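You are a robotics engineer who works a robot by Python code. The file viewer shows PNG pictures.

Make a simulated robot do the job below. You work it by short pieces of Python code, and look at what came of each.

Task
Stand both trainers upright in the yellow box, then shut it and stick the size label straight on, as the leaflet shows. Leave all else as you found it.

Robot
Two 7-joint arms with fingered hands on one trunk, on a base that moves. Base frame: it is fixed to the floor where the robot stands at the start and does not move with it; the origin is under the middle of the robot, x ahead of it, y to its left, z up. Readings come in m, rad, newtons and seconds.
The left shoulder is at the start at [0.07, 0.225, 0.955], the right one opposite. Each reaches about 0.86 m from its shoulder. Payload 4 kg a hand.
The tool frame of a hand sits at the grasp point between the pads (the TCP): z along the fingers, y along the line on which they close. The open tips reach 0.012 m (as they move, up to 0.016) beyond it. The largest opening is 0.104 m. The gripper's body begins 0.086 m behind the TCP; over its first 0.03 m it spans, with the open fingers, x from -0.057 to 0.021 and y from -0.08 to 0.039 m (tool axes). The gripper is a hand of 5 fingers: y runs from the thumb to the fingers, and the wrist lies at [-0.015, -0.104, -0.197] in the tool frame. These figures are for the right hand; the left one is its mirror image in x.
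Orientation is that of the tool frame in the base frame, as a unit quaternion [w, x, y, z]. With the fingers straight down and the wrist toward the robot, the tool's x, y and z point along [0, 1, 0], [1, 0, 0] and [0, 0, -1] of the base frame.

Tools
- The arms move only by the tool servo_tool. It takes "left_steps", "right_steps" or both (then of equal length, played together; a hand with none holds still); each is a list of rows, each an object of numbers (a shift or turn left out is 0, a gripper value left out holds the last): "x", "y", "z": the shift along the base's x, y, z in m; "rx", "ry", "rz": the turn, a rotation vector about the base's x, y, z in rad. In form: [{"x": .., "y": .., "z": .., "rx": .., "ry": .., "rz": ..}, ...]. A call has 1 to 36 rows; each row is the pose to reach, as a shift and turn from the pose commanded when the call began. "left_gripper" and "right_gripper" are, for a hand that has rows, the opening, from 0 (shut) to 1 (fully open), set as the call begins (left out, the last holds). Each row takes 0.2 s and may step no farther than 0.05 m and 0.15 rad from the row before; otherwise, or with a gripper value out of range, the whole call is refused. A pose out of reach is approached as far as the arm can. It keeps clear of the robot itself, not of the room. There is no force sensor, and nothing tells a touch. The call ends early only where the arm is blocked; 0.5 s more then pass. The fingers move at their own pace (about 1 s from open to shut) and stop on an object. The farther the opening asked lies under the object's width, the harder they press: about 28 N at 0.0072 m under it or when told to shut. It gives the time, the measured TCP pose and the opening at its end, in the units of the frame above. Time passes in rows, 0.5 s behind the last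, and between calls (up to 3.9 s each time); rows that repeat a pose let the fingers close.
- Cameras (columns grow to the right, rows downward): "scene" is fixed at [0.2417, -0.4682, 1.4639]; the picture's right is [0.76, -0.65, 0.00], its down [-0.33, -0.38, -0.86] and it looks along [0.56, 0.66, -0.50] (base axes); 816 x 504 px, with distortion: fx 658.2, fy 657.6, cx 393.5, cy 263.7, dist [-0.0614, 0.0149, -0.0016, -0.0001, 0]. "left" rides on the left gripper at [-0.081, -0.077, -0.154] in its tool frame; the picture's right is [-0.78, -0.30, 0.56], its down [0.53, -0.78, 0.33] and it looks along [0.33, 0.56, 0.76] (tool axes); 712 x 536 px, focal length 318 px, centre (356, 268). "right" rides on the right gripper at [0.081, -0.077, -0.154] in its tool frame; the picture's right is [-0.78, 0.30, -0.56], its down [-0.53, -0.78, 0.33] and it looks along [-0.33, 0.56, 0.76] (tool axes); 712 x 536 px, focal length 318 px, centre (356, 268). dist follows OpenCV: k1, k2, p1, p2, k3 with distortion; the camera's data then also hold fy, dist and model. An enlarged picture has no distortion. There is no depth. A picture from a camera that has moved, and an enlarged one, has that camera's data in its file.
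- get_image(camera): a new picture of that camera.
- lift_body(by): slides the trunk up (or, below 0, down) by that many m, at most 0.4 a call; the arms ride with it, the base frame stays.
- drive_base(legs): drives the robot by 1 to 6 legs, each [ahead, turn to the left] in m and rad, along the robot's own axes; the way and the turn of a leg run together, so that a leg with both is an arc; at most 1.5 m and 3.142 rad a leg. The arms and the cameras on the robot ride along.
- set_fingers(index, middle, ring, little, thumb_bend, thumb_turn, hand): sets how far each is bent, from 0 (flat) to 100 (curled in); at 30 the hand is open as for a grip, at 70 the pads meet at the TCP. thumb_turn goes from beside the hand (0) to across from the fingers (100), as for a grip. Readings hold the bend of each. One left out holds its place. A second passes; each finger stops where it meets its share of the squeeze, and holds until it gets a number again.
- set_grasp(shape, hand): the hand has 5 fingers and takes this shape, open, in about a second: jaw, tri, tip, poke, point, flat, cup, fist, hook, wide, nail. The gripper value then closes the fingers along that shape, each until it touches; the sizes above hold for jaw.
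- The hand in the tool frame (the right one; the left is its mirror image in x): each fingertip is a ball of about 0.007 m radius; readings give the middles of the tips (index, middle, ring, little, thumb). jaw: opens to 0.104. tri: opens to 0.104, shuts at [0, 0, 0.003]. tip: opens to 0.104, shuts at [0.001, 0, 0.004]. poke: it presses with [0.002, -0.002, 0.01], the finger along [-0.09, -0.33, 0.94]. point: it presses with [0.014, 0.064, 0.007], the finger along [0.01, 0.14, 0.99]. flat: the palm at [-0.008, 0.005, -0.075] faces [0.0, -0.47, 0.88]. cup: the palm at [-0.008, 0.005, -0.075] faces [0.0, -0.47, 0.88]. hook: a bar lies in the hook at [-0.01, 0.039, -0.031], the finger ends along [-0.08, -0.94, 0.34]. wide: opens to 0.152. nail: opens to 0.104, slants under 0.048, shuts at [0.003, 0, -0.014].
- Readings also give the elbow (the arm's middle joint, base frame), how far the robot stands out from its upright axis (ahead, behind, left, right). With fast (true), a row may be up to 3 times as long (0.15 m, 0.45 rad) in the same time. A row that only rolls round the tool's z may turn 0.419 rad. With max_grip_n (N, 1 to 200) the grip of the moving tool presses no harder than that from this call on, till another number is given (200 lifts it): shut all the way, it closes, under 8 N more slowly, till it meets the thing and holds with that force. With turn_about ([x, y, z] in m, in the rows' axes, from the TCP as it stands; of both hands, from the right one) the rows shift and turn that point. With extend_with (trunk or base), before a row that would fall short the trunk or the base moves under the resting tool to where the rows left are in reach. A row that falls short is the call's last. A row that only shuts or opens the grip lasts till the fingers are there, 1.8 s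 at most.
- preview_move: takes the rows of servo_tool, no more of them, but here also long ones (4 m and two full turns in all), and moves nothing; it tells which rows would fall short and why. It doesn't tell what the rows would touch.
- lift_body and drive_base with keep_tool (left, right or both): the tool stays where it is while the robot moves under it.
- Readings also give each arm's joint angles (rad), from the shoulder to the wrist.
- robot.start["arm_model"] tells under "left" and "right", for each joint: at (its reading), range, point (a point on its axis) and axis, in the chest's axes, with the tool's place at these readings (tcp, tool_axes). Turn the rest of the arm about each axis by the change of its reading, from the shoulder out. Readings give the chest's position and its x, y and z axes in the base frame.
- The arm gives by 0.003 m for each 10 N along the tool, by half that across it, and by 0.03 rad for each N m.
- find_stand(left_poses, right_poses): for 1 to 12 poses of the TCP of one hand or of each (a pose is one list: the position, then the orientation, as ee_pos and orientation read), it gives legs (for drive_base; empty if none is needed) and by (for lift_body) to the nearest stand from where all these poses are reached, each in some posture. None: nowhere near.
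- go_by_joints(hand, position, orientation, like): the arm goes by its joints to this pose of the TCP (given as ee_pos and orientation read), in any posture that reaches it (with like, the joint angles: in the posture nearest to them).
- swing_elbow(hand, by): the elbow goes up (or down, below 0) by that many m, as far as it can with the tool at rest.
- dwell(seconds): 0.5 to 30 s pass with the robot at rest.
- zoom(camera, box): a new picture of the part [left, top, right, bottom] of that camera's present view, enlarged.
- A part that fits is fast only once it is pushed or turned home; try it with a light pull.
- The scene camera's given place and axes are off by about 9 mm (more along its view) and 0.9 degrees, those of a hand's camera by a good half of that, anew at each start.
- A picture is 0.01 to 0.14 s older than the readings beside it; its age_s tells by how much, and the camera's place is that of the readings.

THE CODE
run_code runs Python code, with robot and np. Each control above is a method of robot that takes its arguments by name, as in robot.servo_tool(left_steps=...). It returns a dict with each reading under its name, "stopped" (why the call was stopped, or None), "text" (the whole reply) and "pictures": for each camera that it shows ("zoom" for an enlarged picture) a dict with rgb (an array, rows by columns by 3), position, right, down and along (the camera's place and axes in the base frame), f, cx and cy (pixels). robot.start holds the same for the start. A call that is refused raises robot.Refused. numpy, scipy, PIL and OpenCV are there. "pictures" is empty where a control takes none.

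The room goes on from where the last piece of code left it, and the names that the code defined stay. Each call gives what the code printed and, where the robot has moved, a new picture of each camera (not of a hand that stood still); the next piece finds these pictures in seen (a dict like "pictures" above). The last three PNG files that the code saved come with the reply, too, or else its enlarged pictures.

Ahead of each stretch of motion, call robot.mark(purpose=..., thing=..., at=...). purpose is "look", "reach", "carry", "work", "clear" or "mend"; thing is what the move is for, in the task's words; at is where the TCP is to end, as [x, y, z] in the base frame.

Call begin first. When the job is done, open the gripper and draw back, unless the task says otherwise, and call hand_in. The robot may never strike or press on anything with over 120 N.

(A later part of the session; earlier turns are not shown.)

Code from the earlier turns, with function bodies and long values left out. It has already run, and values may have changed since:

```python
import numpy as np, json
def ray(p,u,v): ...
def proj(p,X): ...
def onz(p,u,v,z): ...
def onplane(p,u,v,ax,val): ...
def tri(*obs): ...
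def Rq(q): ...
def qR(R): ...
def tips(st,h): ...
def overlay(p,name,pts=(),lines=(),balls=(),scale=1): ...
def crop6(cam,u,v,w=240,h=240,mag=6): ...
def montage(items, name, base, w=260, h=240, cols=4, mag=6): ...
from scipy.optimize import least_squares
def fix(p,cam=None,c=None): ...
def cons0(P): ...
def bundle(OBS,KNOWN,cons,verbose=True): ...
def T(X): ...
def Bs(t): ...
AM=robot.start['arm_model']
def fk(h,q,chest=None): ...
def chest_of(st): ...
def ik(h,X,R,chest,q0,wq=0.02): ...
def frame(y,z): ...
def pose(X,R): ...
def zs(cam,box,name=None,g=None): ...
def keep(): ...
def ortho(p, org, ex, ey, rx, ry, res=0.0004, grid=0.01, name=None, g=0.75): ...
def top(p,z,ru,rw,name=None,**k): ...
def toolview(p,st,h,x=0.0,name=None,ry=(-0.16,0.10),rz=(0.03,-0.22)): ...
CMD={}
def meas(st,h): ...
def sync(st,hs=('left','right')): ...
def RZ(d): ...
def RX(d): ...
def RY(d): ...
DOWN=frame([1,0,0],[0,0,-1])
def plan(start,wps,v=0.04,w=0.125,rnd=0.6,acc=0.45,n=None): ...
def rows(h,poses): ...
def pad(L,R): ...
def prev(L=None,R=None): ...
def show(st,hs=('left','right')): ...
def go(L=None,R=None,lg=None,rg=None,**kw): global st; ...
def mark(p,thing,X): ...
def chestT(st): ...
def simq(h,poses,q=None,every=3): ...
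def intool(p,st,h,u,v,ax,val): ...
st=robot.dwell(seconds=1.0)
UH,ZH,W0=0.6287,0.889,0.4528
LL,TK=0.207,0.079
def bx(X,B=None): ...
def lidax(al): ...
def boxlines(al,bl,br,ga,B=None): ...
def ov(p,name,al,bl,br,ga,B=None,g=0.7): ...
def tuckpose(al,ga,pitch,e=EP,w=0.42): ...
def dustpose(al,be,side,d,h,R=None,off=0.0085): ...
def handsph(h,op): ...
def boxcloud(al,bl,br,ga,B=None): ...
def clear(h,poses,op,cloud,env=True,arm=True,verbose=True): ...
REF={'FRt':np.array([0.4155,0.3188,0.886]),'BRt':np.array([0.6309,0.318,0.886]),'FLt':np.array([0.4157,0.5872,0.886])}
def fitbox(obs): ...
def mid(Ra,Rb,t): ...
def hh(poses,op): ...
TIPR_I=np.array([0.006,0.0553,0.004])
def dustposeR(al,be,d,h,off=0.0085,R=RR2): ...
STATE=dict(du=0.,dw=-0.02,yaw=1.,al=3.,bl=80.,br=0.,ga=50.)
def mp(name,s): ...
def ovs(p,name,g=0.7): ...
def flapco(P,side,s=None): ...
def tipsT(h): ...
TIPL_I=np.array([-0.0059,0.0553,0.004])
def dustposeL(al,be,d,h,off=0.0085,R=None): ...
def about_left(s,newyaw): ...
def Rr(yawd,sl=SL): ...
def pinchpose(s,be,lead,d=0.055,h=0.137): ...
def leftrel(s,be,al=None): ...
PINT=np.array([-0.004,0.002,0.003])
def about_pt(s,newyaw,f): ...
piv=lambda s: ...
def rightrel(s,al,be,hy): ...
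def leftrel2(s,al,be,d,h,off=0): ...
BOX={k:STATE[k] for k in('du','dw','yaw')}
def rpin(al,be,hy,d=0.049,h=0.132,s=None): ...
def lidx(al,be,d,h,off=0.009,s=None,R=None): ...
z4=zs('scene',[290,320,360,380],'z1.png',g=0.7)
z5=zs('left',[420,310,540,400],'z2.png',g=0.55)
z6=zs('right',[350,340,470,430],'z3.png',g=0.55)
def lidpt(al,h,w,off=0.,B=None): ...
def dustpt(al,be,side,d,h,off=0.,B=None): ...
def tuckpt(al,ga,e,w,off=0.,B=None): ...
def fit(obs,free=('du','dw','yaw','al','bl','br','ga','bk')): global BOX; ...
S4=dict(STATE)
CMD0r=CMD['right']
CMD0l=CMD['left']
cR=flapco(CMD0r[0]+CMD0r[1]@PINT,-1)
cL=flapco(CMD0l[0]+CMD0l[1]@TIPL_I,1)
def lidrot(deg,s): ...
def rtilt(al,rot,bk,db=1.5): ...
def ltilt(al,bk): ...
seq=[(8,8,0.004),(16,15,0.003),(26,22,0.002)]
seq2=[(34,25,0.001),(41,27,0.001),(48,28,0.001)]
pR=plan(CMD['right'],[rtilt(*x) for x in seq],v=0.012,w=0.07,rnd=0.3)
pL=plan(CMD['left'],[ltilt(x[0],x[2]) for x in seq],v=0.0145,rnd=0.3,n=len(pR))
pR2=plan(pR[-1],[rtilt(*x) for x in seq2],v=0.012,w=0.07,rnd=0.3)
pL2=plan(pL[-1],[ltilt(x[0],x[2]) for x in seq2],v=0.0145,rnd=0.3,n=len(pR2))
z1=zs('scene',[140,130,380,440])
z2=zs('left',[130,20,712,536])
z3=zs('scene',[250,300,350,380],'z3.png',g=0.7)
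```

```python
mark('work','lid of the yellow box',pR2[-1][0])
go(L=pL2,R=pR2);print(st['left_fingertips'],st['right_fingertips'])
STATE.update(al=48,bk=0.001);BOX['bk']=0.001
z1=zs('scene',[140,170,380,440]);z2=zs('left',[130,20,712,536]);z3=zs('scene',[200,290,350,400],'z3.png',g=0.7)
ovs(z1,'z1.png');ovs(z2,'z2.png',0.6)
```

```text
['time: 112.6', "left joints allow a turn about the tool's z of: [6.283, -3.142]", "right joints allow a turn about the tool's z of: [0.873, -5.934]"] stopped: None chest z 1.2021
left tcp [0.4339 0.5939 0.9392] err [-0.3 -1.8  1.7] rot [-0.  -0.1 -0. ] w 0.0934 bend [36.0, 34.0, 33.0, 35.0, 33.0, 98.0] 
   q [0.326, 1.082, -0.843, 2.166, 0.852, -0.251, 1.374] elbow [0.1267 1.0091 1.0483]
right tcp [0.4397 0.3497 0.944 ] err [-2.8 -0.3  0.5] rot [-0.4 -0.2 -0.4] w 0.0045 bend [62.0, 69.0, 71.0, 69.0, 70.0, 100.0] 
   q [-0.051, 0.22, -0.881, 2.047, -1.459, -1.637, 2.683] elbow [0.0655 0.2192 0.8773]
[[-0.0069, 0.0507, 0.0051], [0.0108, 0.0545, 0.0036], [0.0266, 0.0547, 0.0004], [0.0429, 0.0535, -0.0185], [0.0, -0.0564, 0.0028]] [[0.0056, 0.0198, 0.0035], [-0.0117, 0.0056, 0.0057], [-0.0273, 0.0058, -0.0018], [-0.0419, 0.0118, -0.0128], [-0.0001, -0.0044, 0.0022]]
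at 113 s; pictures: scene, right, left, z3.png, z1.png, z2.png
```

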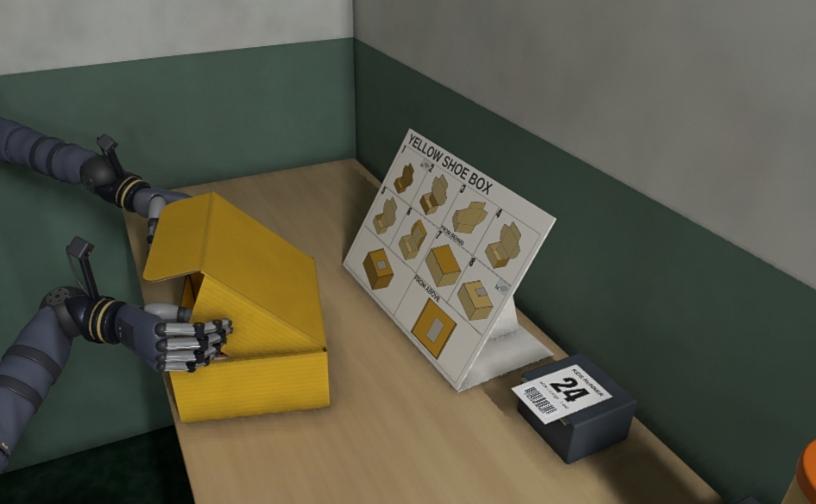

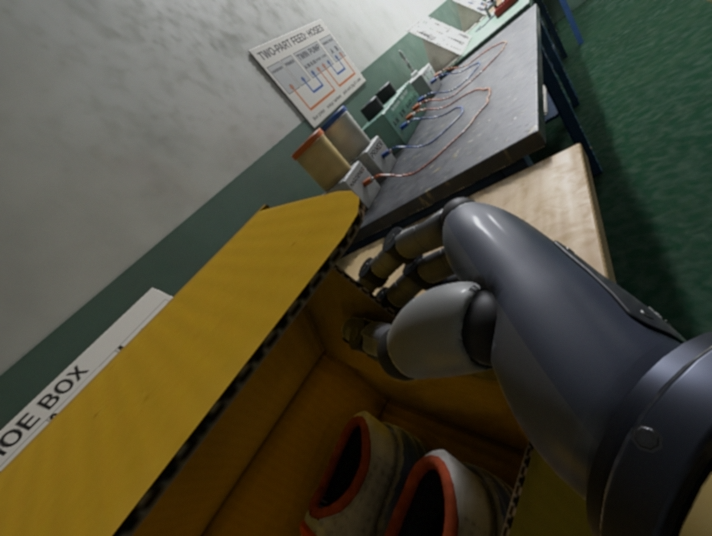

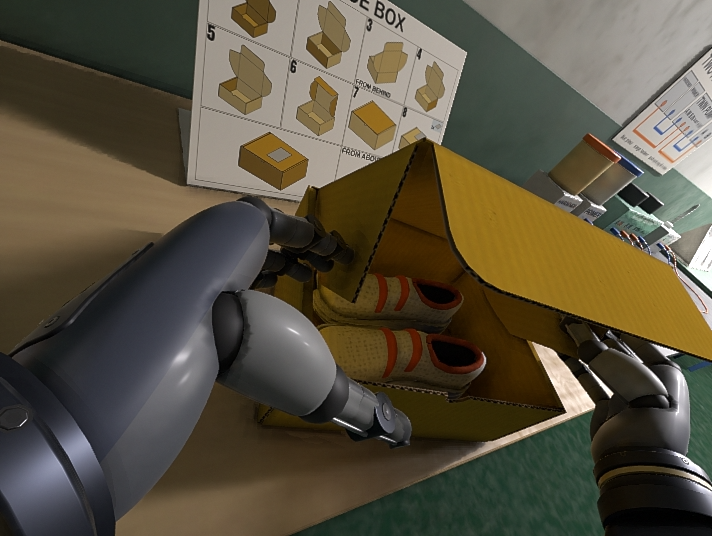

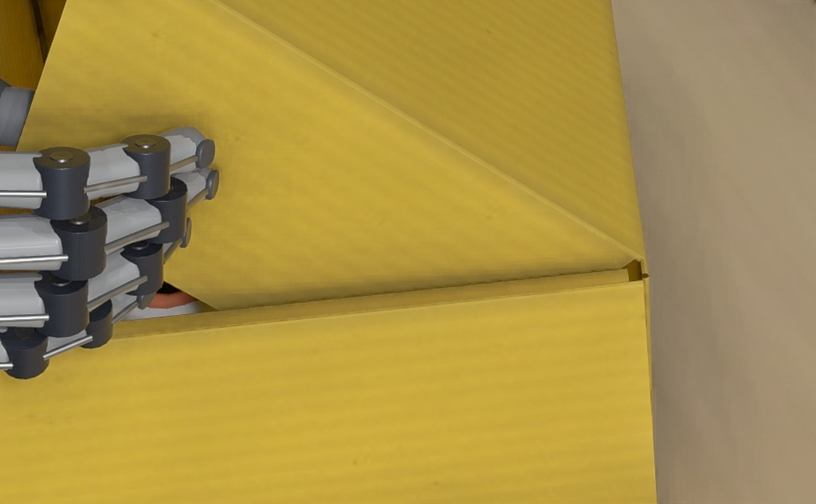

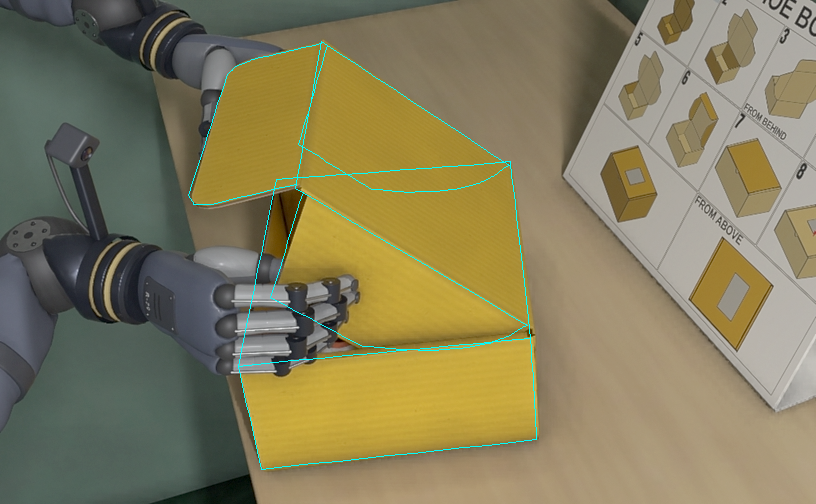

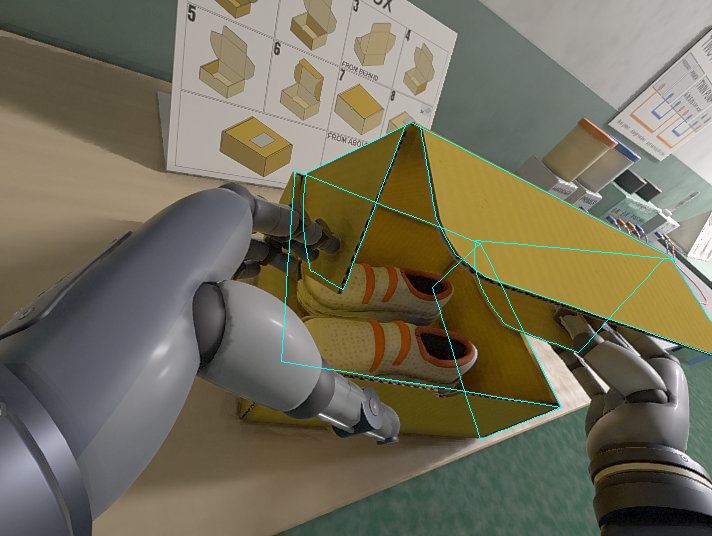

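```python
fit([('FRt',z1,239,367),('BRt',z3,642,281),('FRb',z1,261,469),('lidR',z1,300,188),('lidL',z1,324,42),('dRb',z3,215,311),
     ('lidL',z2,412,123),('dLt',z2,342,293),('FRt',z2,559,406),('tuckEdge',z1,208,135),('tuckEdge',z2,600,317),('tuckR',z1,250,197)])
S5=dict(STATE)
def Rtk(pitch,s=None,sl=0): return RZ((s or STATE)['yaw'])@RX(-sl)@RY(-pitch)@DOWN
THL=np.array([0,-0.034,0.003])
WT=W0-0.022
def tk(al,ga,e,pitch=None,off=0.009,s=None):
    s=s or STATE;R=Rtk(al-40 if pitch is None else pitch,s)
    return tuckpt(al,ga,e,WT,off,s)-R@THL,R
a,g=S5['al'],S5['ga']
st_=tk(a,g,0.056,off=0.012);print(st_[0])
Wb=RZ(S5['yaw'])@np.array([0,1,0.]);Ub=RZ(S5['yaw'])@np.array([1,0,0.])
X0,R0_=CMD['left']
wp=[(X0+0.025*Wb+[0,0,0.008],R0_,0.015),(X0+0.06*Wb+[0.01,0,0.10],mid(R0_,st_[1],0.35)),(st_[0]+0.12*Wb+[0,0,0.065],mid(R0_,st_[1],0.75)),(st_[0]+0.01*Wb+[0,0,0.04],st_[1]),(st_[0],st_[1],0.015)]
pL=plan(CMD['left'],wp)
prev(L=pL)
cloud=boxcloud(a,95,93,g)
S=handsph('right',0);cloud['righthand']=CMD['right'][0]+S[:,:3]@CMD['right'][1].T
o=clear('left',pL,np.clip(0.92-0.2*np.arange(len(pL)),0.5,1),cloud)
def gap(pl,opl,pr,opr):
    A=handsph('left',opl);B=handsph('right',opr);Pa=pl[0]+A[:,:3]@pl[1].T;Pb=pr[0]+B[:,:3]@pr[1].T
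    return round(float((np.linalg.norm(Pa[:,None]-Pb[None],axis=2)-A[:,3][:,None]-B[:,3][None]).min()),3)
print([gap(p,0.5,CMD['right'],0) for p in pL])
```

```text
[('FRt', 0.5), ('BRt', 1.1), ('FRb', 0.9), ('lidR', 1.7), ('lidL', 2.0), ('dRb', 2.4), ('lidL', 0.5), ('dLt', 2.0), ('FRt', 1.9), ('tuckEdge', -0.7), ('tuckEdge', -0.6), ('tuckR', -0.7)]
{'du': -0.0212, 'dw': 0.0024, 'yaw': -15.6359, 'al': 48.1445, 'bl': 95.4787, 'br': 91.6002, 'ga': 52.3047, 'bk': 0.0018}
[0.4278 0.4531 1.0366]
17 rows: every row is in reach
left fingertips at the last pose, as now bent (base frame): [[0.573, 0.292, 1.039], [0.585, 0.305, 1.042], [0.593, 0.319, 1.045], [0.598, 0.335, 1.063], [0.485, 0.352, 1.026]]
0 [0.435 0.599 0.938] {'walls': (20, 29), 'dustL': (4, 9)} (array([ 0.33,  1.1 , -0.85,  2.17,  0.87, -0.24,  1.37]), np.float64(0.0))
1 [0.437 0.607 0.942] {'dustL': (10, 9)} 
2 [0.442 0.62  0.952] {'dustL': (20, 9)} 
3 [0.447 0.63  0.975] {} (array([ 0.54,  1.24, -0.92,  2.21,  1.06, -0.32,  1.26]), np.float64(0.0))
4 [0.453 0.64  1.002] {} 
5 [0.458 0.646 1.028] {} 
6 [0.46  0.636 1.049] {} (array([ 0.88,  1.18, -0.86,  2.31,  1.13, -0.85,  1.2 ]), np.float64(0.0))
7 [0.46  0.615 1.066] {} 
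8 [0.46  0.593 1.083] {} 
9 [0.458 0.568 1.095] {} (array([ 1.27,  0.77, -1.01,  2.31,  0.99, -1.45,  1.28]), np.float64(0.0))
10 [0.451 0.536 1.093] {} 
11 [0.441 0.5   1.085] {} 
12 [0.433 0.471 1.075] {} (array([ 1.44,  0.32, -1.27,  2.21,  0.82, -1.77,  1.4 ]), np.float64(0.0))
13 [0.43  0.46  1.063] {} 
14 [0.429 0.456 1.049] {'lid': (16, 19), 'tuck': (16, 19)} 
15 [0.428 0.454 1.04 ] {'lid': (7, 9), 'tuck': (7, 49)} (array([ 1.4 ,  0.27, -1.36,  2.19,  0.72, -1.77,  1.44]), np.float64(0.0))
16 [0.428 0.453 1.037] {'lid': (5, 9), 'tuck': (4, 49)} 
[0.15, 0.158, 0.17, 0.183, 0.2, 0.207, 0.2, 0.185, 0.172, 0.156, 0.13, 0.101, 0.079, 0.068, 0.062, 0.059, 0.057]
at 113 s; pictures: scene
```

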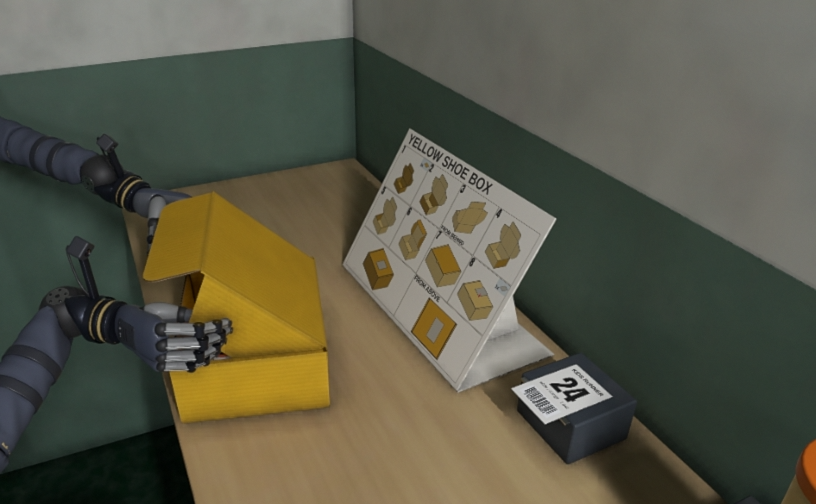

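```python
mark('reach','tuck flap of the yellow box',pL[-1][0])
go(L=pL,lg=0.5);print(st['left_fingertips'],st['right_fingertips'])
z1=zs('scene',[110,130,380,440]);z2=zs('left',[0,0,712,536])
ovs(z1,'z1.png');ovs(z2,'z2.png',0.6)
```

```text
['time: 116.5', "left joints allow a turn about the tool's z of: [4.363, -1.571]"] stopped: None chest z 1.2033
left tcp [0.4287 0.4529 1.037 ] err [ 0.8 -0.2  0.4] rot [-0.  -0.2  0. ] w 0.0515 bend [50.0, 50.0, 50.0, 49.0, 51.0, 100.0] 
   q [1.386, 0.264, -1.368, 2.192, 0.703, -1.765, 1.442] elbow [0.3835 0.7926 1.1475]
[[-0.0062, 0.0332, 0.0042], [0.0107, 0.0331, 0.0039], [0.0268, 0.0339, 0.0001], [0.0438, 0.0359, -0.0116], [0.0002, -0.0345, 0.0032]] [[0.0056, 0.0198, 0.0035], [-0.0117, 0.0056, 0.0057], [-0.0273, 0.0058, -0.0018], [-0.0419, 0.0118, -0.0128], [-0.0001, -0.0044, 0.0022]]
at 117 s; pictures: scene, left, z1.png, z2.png
```

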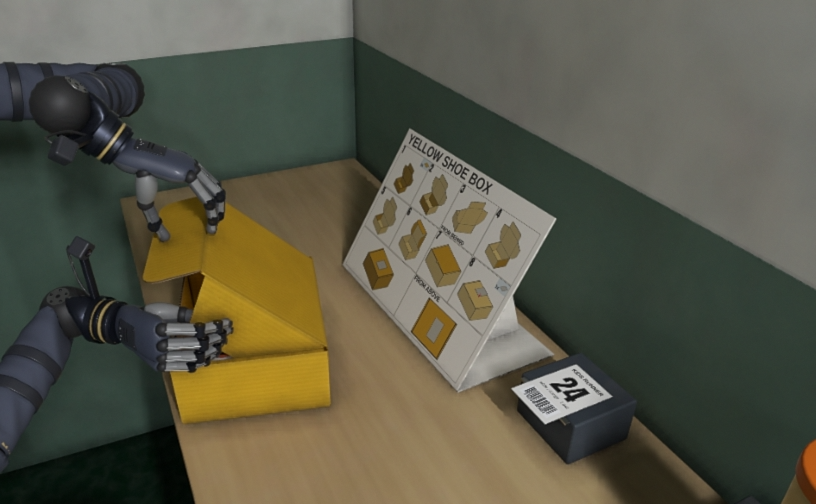

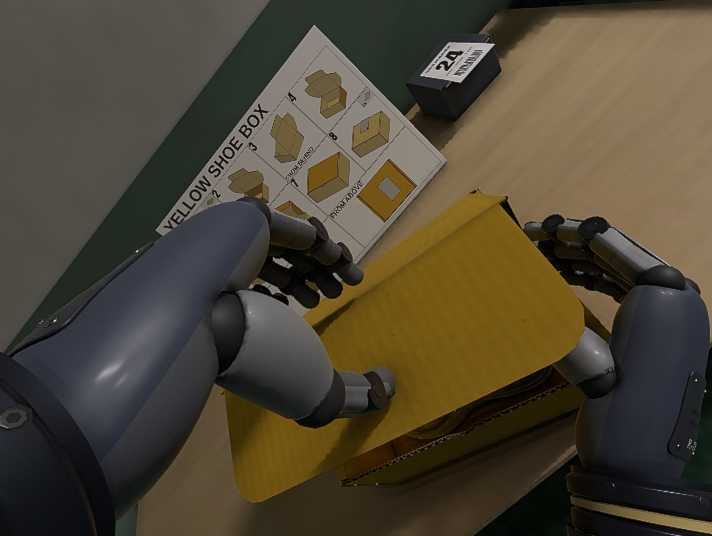

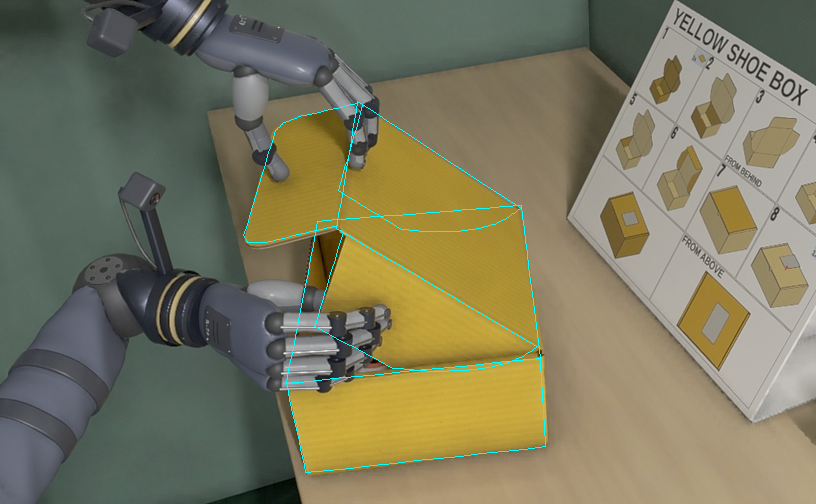

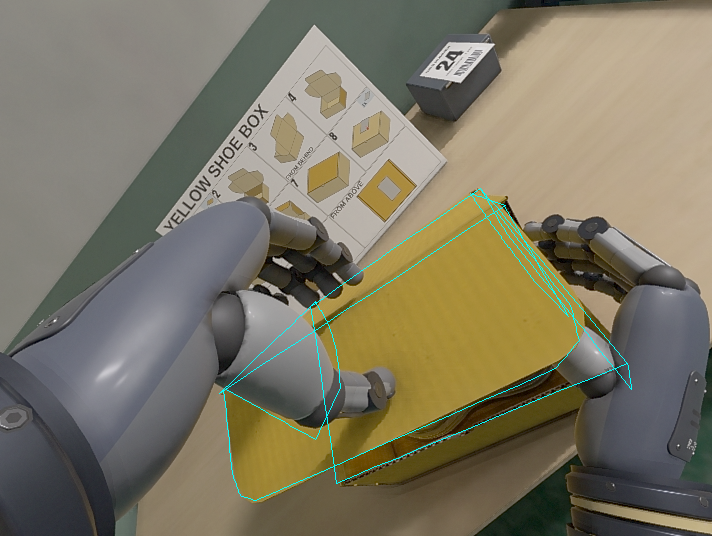

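```python
def Rb(yawd,sl): return RZ(S5['yaw']+yawd)@RX(sl)@DOWN
RB=Rb(26,68)
tipB=lambda gap_,ins=0.032,z=0.868:bx([0.631+0.0072+gap_,0.3185+ins,z],S5)
PB=lambda gap_,ins=0.032,z=0.868:(tipB(gap_,ins,z)-RB@TIPR_I,RB)
X0,R0_=CMD['right']
wp=[(X0+[-0.006,0,0.002],R0_,0.004),(X0+[-0.045,-0.012,0.008],RZ(14)@R0_,0.02),([0.385,0.265,0.96],Rb(-35,66)),([0.45,0.20,0.945],Rb(-5,58)),(PB(0.02,-0.02,0.885)[0],RB),PB(0.012,0.026)+(0.02,),PB(0.004)+(0.012,)]
pR=plan(CMD['right'],wp,w=0.13)
prev(R=pR)
cloud=boxcloud(48,90.5,90.5,52.3)
o=clear('right',pR,np.clip(0.05+0.2*np.arange(1,len(pR)+1),0,0.92),cloud)
print([gap(CMD['left'],0.5,p,0.92) for p in pR])
```

```text
23 rows: right hand would fall short: row 8, 9, 10, 11, 12 (row 8: joint 4 at its end (1 is at the shoulder); short by 0.005 m and 0.035 rad; another posture of the arm reaches the last pose; with extend_with the robot looks for a place from which the rows are in reach)
right fingertips at the last pose, as now bent (base frame): [[0.617, 0.16, 0.867], [0.604, 0.158, 0.85], [0.603, 0.145, 0.839], [0.607, 0.128, 0.829], [0.594, 0.159, 0.863]]
0 [0.442 0.35  0.944] {'walls': (15, 39), 'dustR': (4, 9)} (array([-0.05,  0.22, -0.88,  2.05, -1.45, -1.63,  2.68]), np.float64(0.0))
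1 [0.439 0.35  0.945] {'walls': (21, 54), 'dustR': (15, 9)} 
2 [0.431 0.348 0.946] {'dustR': (19, 44)} 
3 [0.418 0.344 0.948] {'dustR': (20, 45)} (array([-0.12,  0.35, -0.91,  2.18, -1.42, -1.57,  2.7 ]), np.float64(0.0))
4 [0.404 0.338 0.951] {'dustR': (21, 46)} 
5 [0.396 0.326 0.953] {'dustR': (18, 49)} 
6 [0.393 0.31  0.955] {'dustR': (17, 49)} (array([-0.23,  0.75, -0.85,  2.46, -1.13, -1.4 ,  2.74]), np.float64(0.0))
7 [0.39  0.293 0.957] {} (array([-0.27,  0.94, -0.78,  2.51, -0.98, -1.31,  2.81]), np.float64(0.003))
8 [0.388 0.276 0.958] {} (array([-0.36,  1.13, -0.65,  2.51, -0.9 , -1.16,  2.95]), np.float64(0.011))
9 [0.392 0.26  0.958] {} (array([-0.64,  1.27, -0.28,  2.51, -0.76, -0.93,  3.  ]), np.float64(0.009))
10 [0.405 0.245 0.955] {} 
11 [0.42  0.23  0.952] {} 
12 [0.436 0.215 0.948] {} (array([-1.15,  1.36,  0.54,  2.27, -0.41, -0.25,  2.82]), np.float64(0.0))
13 [0.452 0.207 0.942] {} 
14 [0.47  0.213 0.93 ] {} 
15 [0.49  0.225 0.916] {} (array([-0.03,  1.26, -0.39,  1.82, -0.7 ,  0.36,  3.  ]), np.float64(0.0))
16 [0.509 0.237 0.902] {} 
17 [0.527 0.249 0.888] {} 
18 [0.537 0.265 0.878] {'walls': (18, 9)} (array([ 0.39,  0.9 , -0.58,  1.35, -0.81,  0.86,  2.89]), np.float64(0.0))
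19 [0.54  0.283 0.871] {'walls': (13, 9), 'lid': (18, 9), 'dustR': (19, 9)} 
20 [0.54  0.298 0.866] {'walls': (10, 9), 'lid': (18, 9), 'dustR': (20, 8)} 
21 [0.537 0.306 0.864] {'walls': (5, 9), 'lid': (16, 8), 'dustR': (19, 7)} (array([ 0.4 ,  0.85, -0.63,  1.39, -0.86,  0.78,  2.91]), np.float64(0.0))
22 [0.536 0.309 0.864] {'walls': (3, 9), 'lid': (15, 8), 'dustR': (18, 7)} 
[0.058, 0.061, 0.072, 0.092, 0.095, 0.103, 0.104, 0.11, 0.122, 0.138, 0.158, 0.18, 0.203, 0.224, 0.226, 0.225, 0.227, 0.23, 0.228, 0.221, 0.214, 0.21, 0.208]
at 117 s; pictures: scene
```

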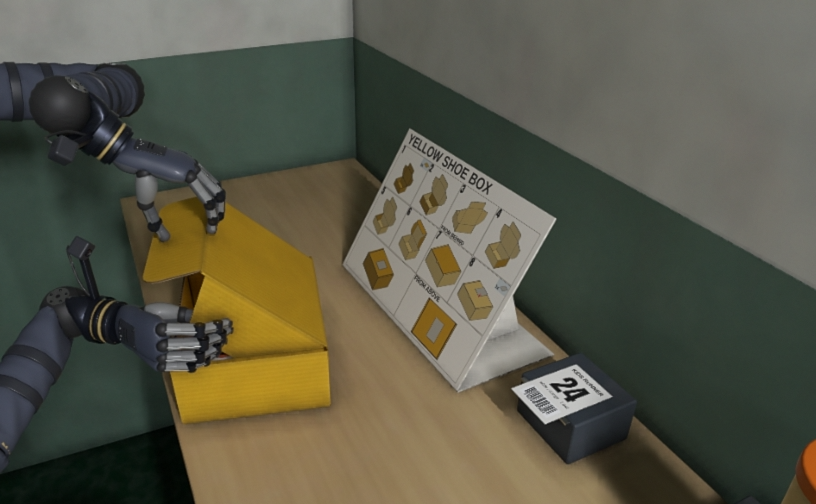

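```python
import inspect
print(STATE, BOX)
print(CMD)
p=robot.get_image(camera='scene')
from PIL import Image
Image.fromarray(p['pictures']['scene']['rgb']).save('s.png')
p=robot.get_image(camera='left')
Image.fromarray(p['pictures']['left']['rgb']).save('l.png')
p=robot.get_image(camera='right')
Image.fromarray(p['pictures']['right']['rgb']).save('r.png')
```

```text
{'du': -0.021159281328550508, 'dw': 0.0024373440001386024, 'yaw': -15.635867305244053, 'al': 48.14447175314716, 'bl': 95.47868329253012, 'br': 91.60020305866551, 'ga': 52.30472835123332, 'bk': 0.0018186344574846545} {'du': -0.021159281328550508, 'dw': 0.0024373440001386024, 'yaw': -15.635867305244053, 'bk': 0.0018186344574846545}
{'left': (array([0.4278, 0.4531, 1.0366]), array([[ 0.2695,  0.9533,  0.1364],
       [ 0.963 , -0.2668, -0.0382],
       [ 0.    ,  0.1417, -0.9899]])), 'right': (array([0.4425, 0.35  , 0.9435]), array([[ 0.1416, -0.0308,  0.9894],
       [ 0.123 , -0.9912, -0.0485],
       [ 0.9823,  0.1286, -0.1366]]))}
at 117 s; pictures: s.png, l.png, r.png
```

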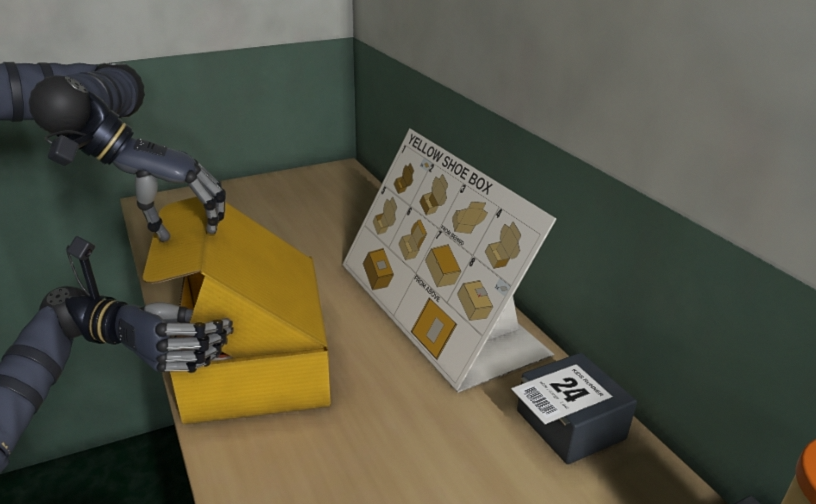

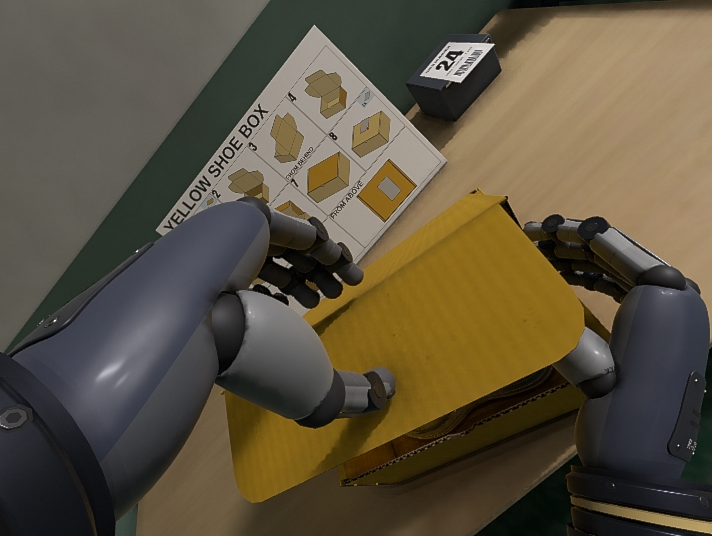

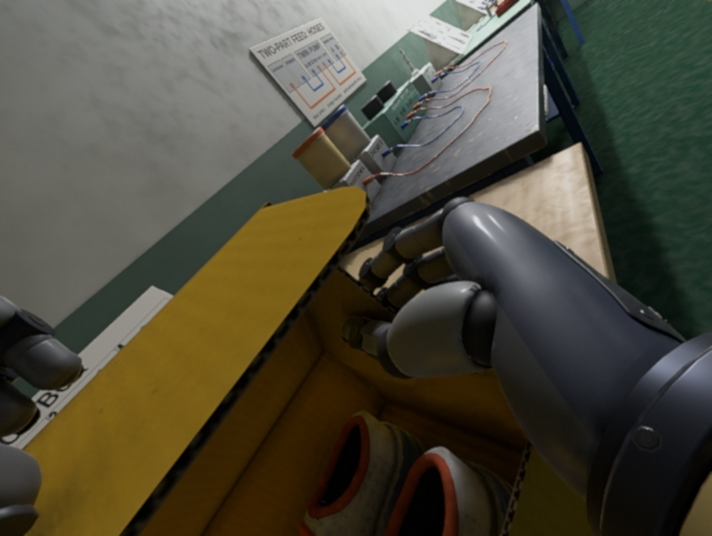

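```python
print(AM['right']['range'], AM['left']['range'])
print(st['left_joint angles'],st['right_joint angles'])
print(RB, PB(0.004))
```

```text
[[-1.15192, 2.96706], [-0.40143, 2.56563], [-2.56563, 2.56563], [0.03491, 2.51327], [-2.86234, 2.86234], [-2.00713, 2.00713], [-3.00197, 3.00197]] [[-1.15192, 2.96706], [-0.40143, 2.56563], [-2.56563, 2.56563], [0.03491, 2.51327], [-2.86234, 2.86234], [-2.00713, 2.00713], [-3.00197, 3.00197]]
[1.386, 0.264, -1.368, 2.192, 0.703, -1.765, 1.442] [-0.051, 0.22, -0.881, 2.044, -1.457, -1.635, 2.683]
[[-0.0674  0.9837 -0.1668]
 [ 0.3685  0.1799  0.9121]
 [ 0.9272  0.     -0.3746]] (array([0.5357, 0.3088, 0.8639]), array([[-0.0674,  0.9837, -0.1668],
       [ 0.3685,  0.1799,  0.9121],
       [ 0.9272,  0.    , -0.3746]]))
at 117 s; pictures: none, as the robot has not moved
```

```python
X0,R0=CMD['right']
C=boxcloud(STATE['al'],STATE['bl'],STATE['br'],STATE['ga'])
wps=[(X0+[-0.006,0,0.002],R0,0.006),
     (X0+[-0.040,-0.012,0.004],RZ(14)@R0,0.03),
     ([0.405,0.262,0.935],Rb(-38,66)),
     ([0.465,0.205,0.915],Rb(-5,62)),
     PB(0.02,-0.02,0.878),PB(0.012,0.026)+(0.025,),PB(0.004)+(0.012,)]
pr=plan((X0,R0),wps,v=0.04,w=0.125,rnd=0.6)
pr=[(X0,R0)]*3+pr
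ops=np.clip(np.arange(1,len(pr)+1)*0.2,0,0.92)
o=clear('right',pr,ops,C)
prev(R=pr)
```

```text
0 [0.442 0.35  0.944] {'walls': (13, 39), 'dustR': (2, 9)} (array([-0.05,  0.22, -0.88,  2.05, -1.45, -1.63,  2.68]), np.float64(0.0))
1 [0.442 0.35  0.944] {'walls': (18, 54), 'dustR': (13, 9)} 
2 [0.442 0.35  0.944] {'walls': (18, 54), 'dustR': (19, 43)} 
3 [0.441 0.35  0.944] {'walls': (19, 54), 'dustR': (21, 43)} (array([-0.05,  0.22, -0.88,  2.05, -1.45, -1.63,  2.68]), np.float64(0.0))
4 [0.436 0.349 0.945] {'walls': (23, 54), 'dustR': (22, 43)} 
5 [0.424 0.345 0.946] {'dustR': (20, 44)} 
6 [0.41  0.338 0.947] {'dustR': (16, 46)} (array([-0.16,  0.44, -0.91,  2.24, -1.38, -1.52,  2.73]), np.float64(0.0))
7 [0.404 0.325 0.945] {'dustR': (9, 48)} 
8 [0.403 0.307 0.942] {'dustR': (2, 49)} 
9 [0.404 0.29  0.94 ] {'dustR': (17, 49)} (array([-0.24,  0.91, -0.77,  2.46, -0.94, -1.3 ,  2.81]), np.float64(0.0))
10 [0.406 0.272 0.936] {} 
11 [0.412 0.257 0.933] {} 
12 [0.423 0.245 0.929] {} (array([-0.55,  1.31, -0.28,  2.4 , -0.66, -0.78,  3.  ]), np.float64(0.0))
13 [0.436 0.233 0.925] {} 
14 [0.448 0.221 0.921] {} 
15 [0.461 0.212 0.916] {} (array([-0.59,  1.3 ,  0.01,  2.07, -0.65, -0.07,  3.  ]), np.float64(0.0))
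16 [0.475 0.213 0.909] {} 
17 [0.49  0.222 0.9  ] {} 
18 [0.506 0.233 0.892] {} (array([ 0.07,  1.09, -0.4 ,  1.66, -0.79,  0.53,  2.98]), np.float64(0.0))
19 [0.522 0.244 0.883] {} 
20 [0.534 0.258 0.875] {'walls': (22, 9)} 
21 [0.539 0.278 0.869] {'walls': (14, 9), 'lid': (21, 9), 'dustR': (22, 9)} (array([ 0.38,  0.85, -0.55,  1.34, -0.87,  0.86,  2.91]), np.float64(0.0))
22 [0.539 0.297 0.865] {'walls': (10, 9), 'lid': (18, 9), 'dustR': (20, 8)} 
23 [0.537 0.306 0.864] {'walls': (5, 9), 'lid': (16, 8), 'dustR': (19, 7)} 
24 [0.536 0.309 0.864] {'walls': (3, 9), 'lid': (15, 8), 'dustR': (18, 7)} (array([ 0.37,  0.83, -0.59,  1.4 , -0.91,  0.79,  2.94]), np.float64(0.0))
25 rows: every row is in reach
right fingertips at the last pose, as now bent (base frame): [[0.617, 0.16, 0.867], [0.604, 0.158, 0.85], [0.603, 0.145, 0.839], [0.607, 0.128, 0.829], [0.594, 0.159, 0.863]]
at 117 s; pictures: scene
```

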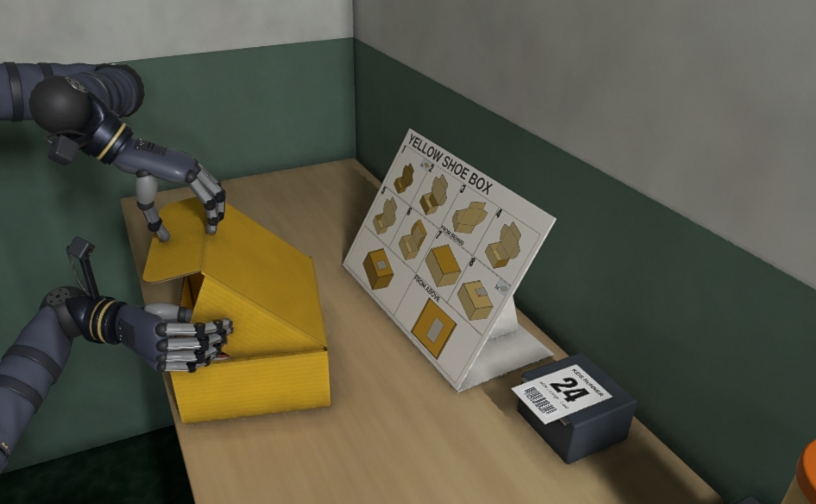

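```python
for du_,dz_ in [(0.394,0.930),(0.39,0.925),(0.397,0.935)]:
    wps=[(X0+[-0.006,0,0.002],R0,0.006),
         (X0+[-0.050,-0.012,0.002],RZ(14)@R0,0.03),
         ([du_,0.285,dz_+0.005],Rb(-46,70)),
         ([0.415,0.245,0.925],Rb(-30,66)),
         ([0.465,0.205,0.912],Rb(-5,62)),
         PB(0.02,-0.02,0.878),PB(0.012,0.026)+(0.025,),PB(0.004)+(0.012,)]
    pr=plan((X0,R0),wps,v=0.04,w=0.125,rnd=0.6)
    pr=[(X0,R0)]*2+pr
    ops=np.clip(np.arange(1,len(pr)+1)*0.2,0,0.92)
    o=clear('right',pr,ops,C,verbose=False)
    print(du_,[(i,x) for i,x in enumerate(o) if 3<i<14])
    prev(R=pr)
```

```text
0.394 [(4, {'dustR': (20, 45)}), (5, {'dustR': (19, 47)}), (6, {'dustR': (14, 49)}), (7, {'dustR': (11, 49)}), (8, {'dustR': (21, 49)}), (9, {}), (10, {}), (11, {}), (12, {}), (13, {})]
24 rows: every row is in reach
right fingertips at the last pose, as now bent (base frame): [[0.617, 0.16, 0.867], [0.604, 0.158, 0.85], [0.603, 0.145, 0.839], [0.607, 0.128, 0.829], [0.594, 0.159, 0.863]]
0.39 [(4, {'dustR': (20, 45)}), (5, {'dustR': (20, 47)}), (6, {'dustR': (15, 49)}), (7, {'dustR': (13, 49)}), (8, {'dustR': (24, 49)}), (9, {}), (10, {}), (11, {}), (12, {}), (13, {})]
24 rows: every row is in reach
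right fingertips at the last pose, as now bent (base frame): [[0.617, 0.16, 0.867], [0.604, 0.158, 0.85], [0.603, 0.145, 0.839], [0.607, 0.128, 0.829], [0.594, 0.159, 0.863]]
0.397 [(4, {'dustR': (20, 45)}), (5, {'dustR': (20, 47)}), (6, {'dustR': (14, 49)}), (7, {'dustR': (10, 49)}), (8, {'dustR': (20, 49)}), (9, {}), (10, {}), (11, {}), (12, {}), (13, {})]
24 rows: every row is in reach
right fingertips at the last pose, as now bent (base frame): [[0.617, 0.16, 0.867], [0.604, 0.158, 0.85], [0.603, 0.145, 0.839], [0.607, 0.128, 0.829], [0.594, 0.159, 0.863]]
at 117 s; pictures: scene
```

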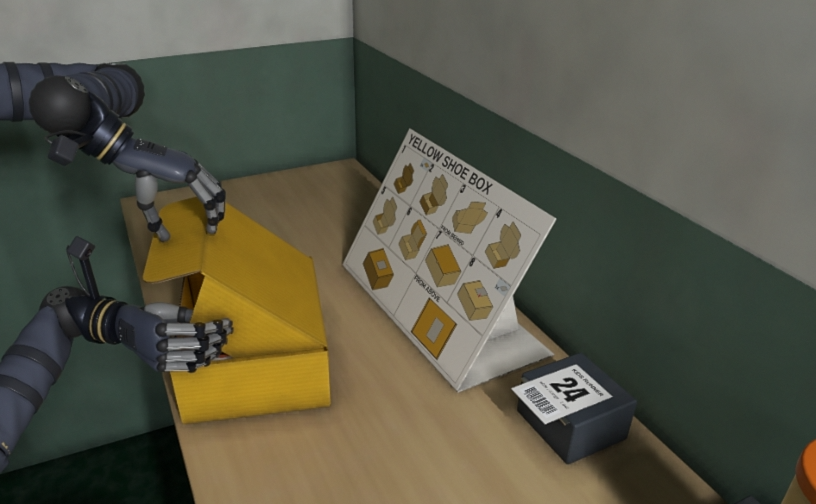

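```python
wps=[(X0+[-0.006,0,0.002],R0,0.006),
     (X0+[-0.050,-0.012,0.002],RZ(14)@R0,0.03),
     ([0.39,0.285,0.93],Rb(-46,70)),
     ([0.415,0.245,0.925],Rb(-30,66)),
     ([0.465,0.205,0.912],Rb(-5,62)),
     PB(0.02,-0.02,0.878),PB(0.012,0.026)+(0.025,),PB(0.005)+(0.012,)]
pr=plan((X0,R0),wps,v=0.04,w=0.125,rnd=0.6)
pr=[(X0,R0)]*2+pr
mark('reach','yellow box (brace its back wall)',pr[-1][0])
r=go(R=pr,rg=0.92)
print(tipsT('right'),tipsT('left'))
```

```text
['time: 123.0', "right joints allow a turn about the tool's z of: [0.175, -1.222]"] stopped: None chest z 1.2027
right tcp [0.5359 0.3097 0.8639] err [-0.8  1.2 -0. ] rot [-0.1 -0.  -0.1] w 0.0952 bend [33.0, 33.0, 33.0, 33.0, 33.0, 97.0] 
   q [0.482, 0.916, -0.817, 1.407, -0.684, 0.695, 2.815] elbow [0.1834 0.0218 1.0211]
[[0.5886 0.3258 0.8682]
 [0.5904 0.3185 0.852 ]
 [0.5917 0.3106 0.8381]
 [0.5962 0.2867 0.8312]
 [0.4802 0.3033 0.8629]] [[0.4604 0.438  1.0379]
 [0.4649 0.4543 1.0381]
 [0.4695 0.4697 1.042 ]
 [0.4744 0.486  1.0539]
 [0.3975 0.4623 1.0292]]
at 123 s; pictures: scene, right
```

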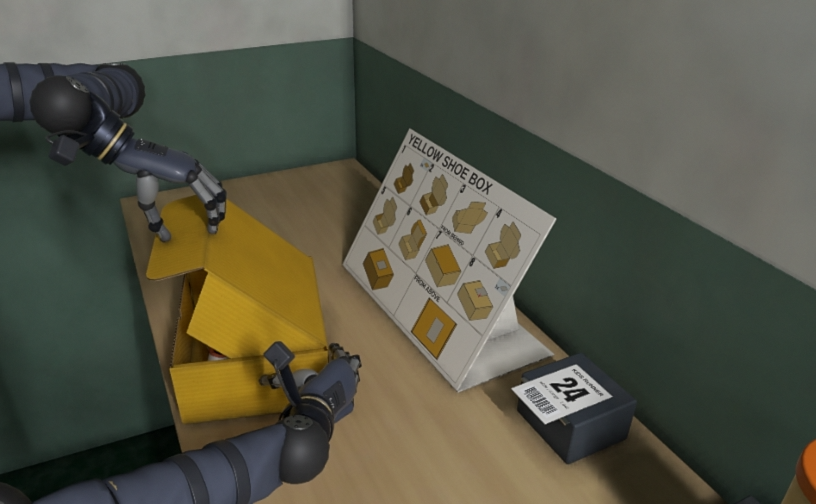

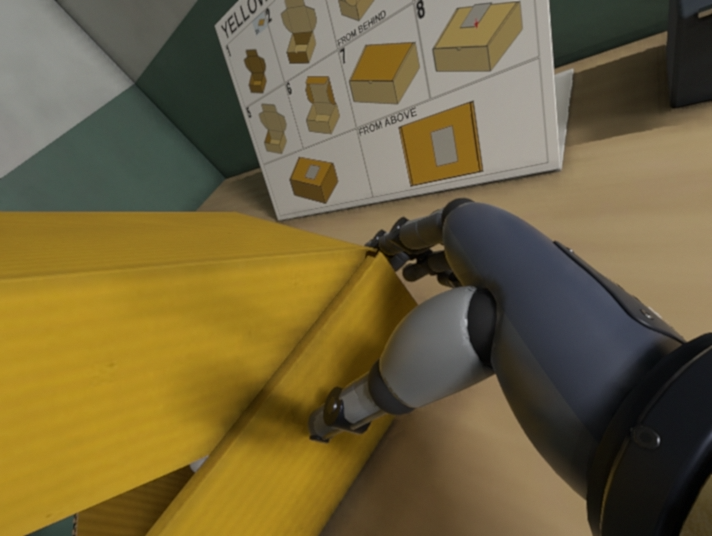

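```python
pz=zs('scene',[110,150,410,440],'z.png',0.7)
ovs(pz,'o.png')
pl=robot.get_image(camera='left')['pictures']['left'];pl['cam']='left'
ovs(pl,'ol.png')
print(pz['rgb'].shape)
```

```text
(504, 816, 3)
at 123 s; pictures: z.png, o.png, ol.png
```

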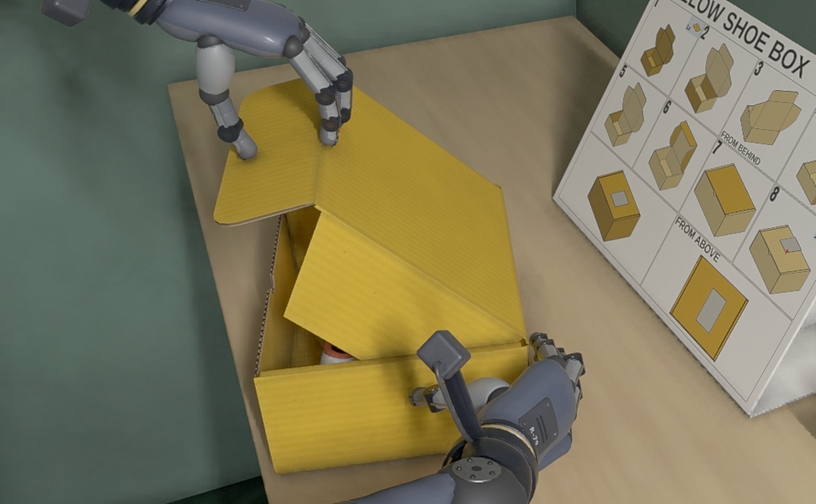

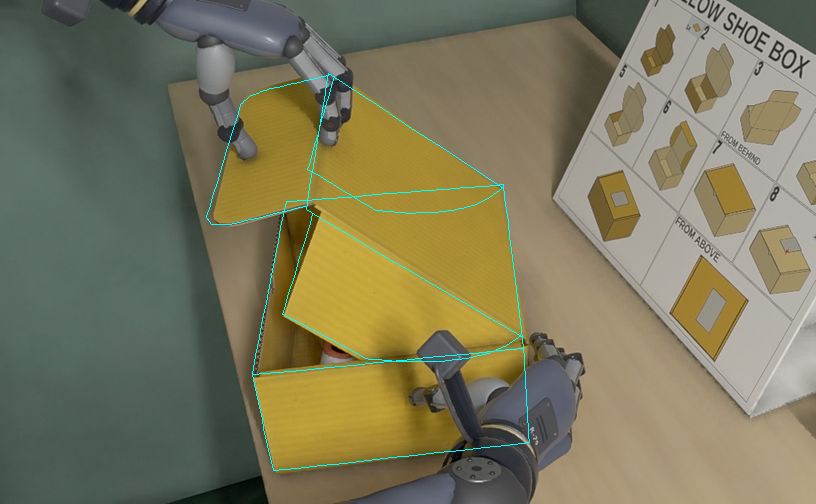

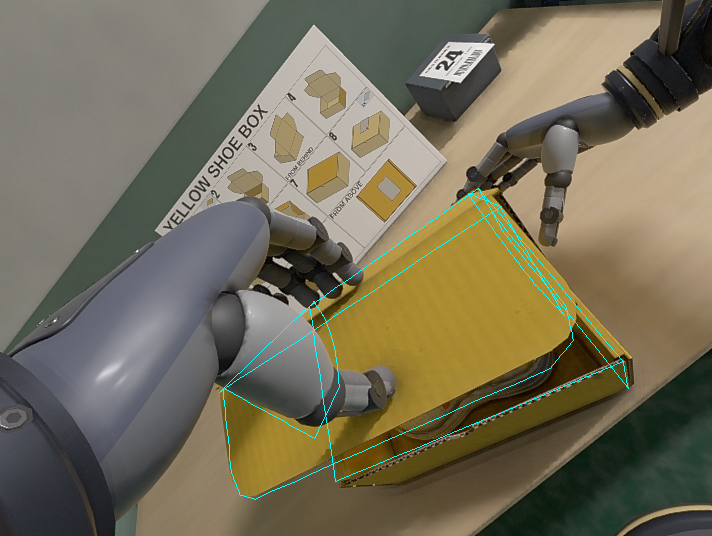

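```python
pzl=zs('left',[320,300,660,520],'zl.png',0.6)
pzs=zs('scene',[130,230,260,400],'zs.png',0.6)
```

```text
at 123 s; pictures: zl.png, zs.png
```

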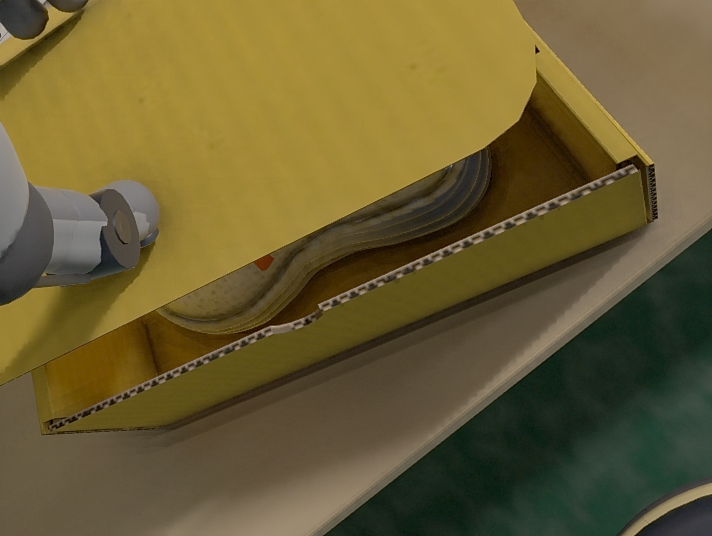

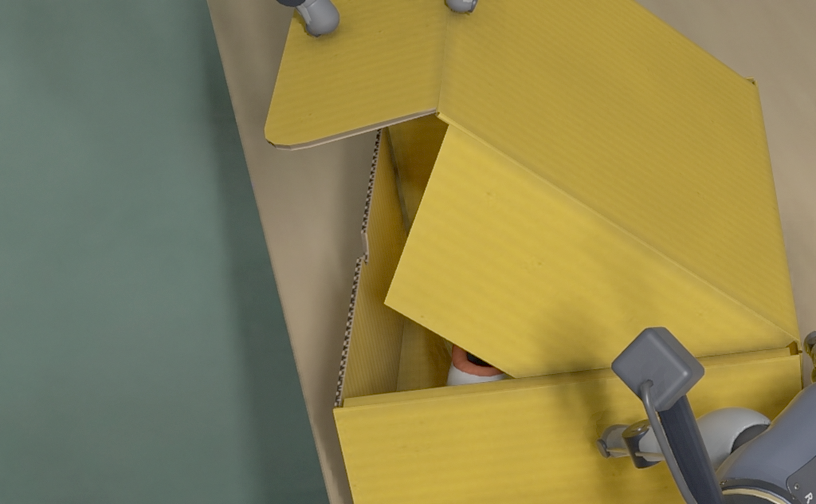

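```python
print(REF)
obs=[('FRt',pzs,334,407),('BRt',pzs,799,347),('lidR',pzs,440,116),('dRt',pzs,385,302),('tuckEdge',pzs,280,64),('tuckR',pzs,350,134),
     ('FRb',pz,275,472),('FRt',pzl,654,166),('FLt',pzl,42,433),('tuckEdge',pzl,100,334),('tuckEdge',pzl,450,163),('front',pzl,400,279),('front',pzl,150,386)]
fit(obs,free=('du','dw','yaw','al','br','ga','bk'))
ovs(pz,'o.png');ovs(pl,'ol.png')
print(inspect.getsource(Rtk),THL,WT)
def inbox(X,s=None):
    s=s or STATE;c=np.array([0.523,W0,0]);return (np.array(X)-c-[s['du'],s['dw'],0])@RZ(s['yaw'])+c
print(inbox(tipsT('left')),inbox(tipsT('right')))
```

```text
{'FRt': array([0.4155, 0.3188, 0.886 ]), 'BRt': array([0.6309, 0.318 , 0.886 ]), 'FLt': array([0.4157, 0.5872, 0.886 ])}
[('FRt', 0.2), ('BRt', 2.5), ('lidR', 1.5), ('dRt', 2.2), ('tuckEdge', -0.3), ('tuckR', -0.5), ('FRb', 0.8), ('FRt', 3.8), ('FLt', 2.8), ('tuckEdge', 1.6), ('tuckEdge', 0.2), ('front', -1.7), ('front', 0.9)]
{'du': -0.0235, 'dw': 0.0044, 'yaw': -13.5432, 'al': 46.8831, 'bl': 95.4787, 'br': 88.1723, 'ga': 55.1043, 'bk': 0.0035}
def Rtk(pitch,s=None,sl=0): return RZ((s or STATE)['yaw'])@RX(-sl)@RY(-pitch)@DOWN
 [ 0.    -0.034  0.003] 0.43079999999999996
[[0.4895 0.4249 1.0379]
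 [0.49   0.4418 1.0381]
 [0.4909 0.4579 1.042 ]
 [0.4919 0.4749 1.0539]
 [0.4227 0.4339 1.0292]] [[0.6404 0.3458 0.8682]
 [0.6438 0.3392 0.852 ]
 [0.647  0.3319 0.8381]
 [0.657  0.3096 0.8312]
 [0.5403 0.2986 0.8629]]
at 123 s; pictures: o.png, ol.png
```

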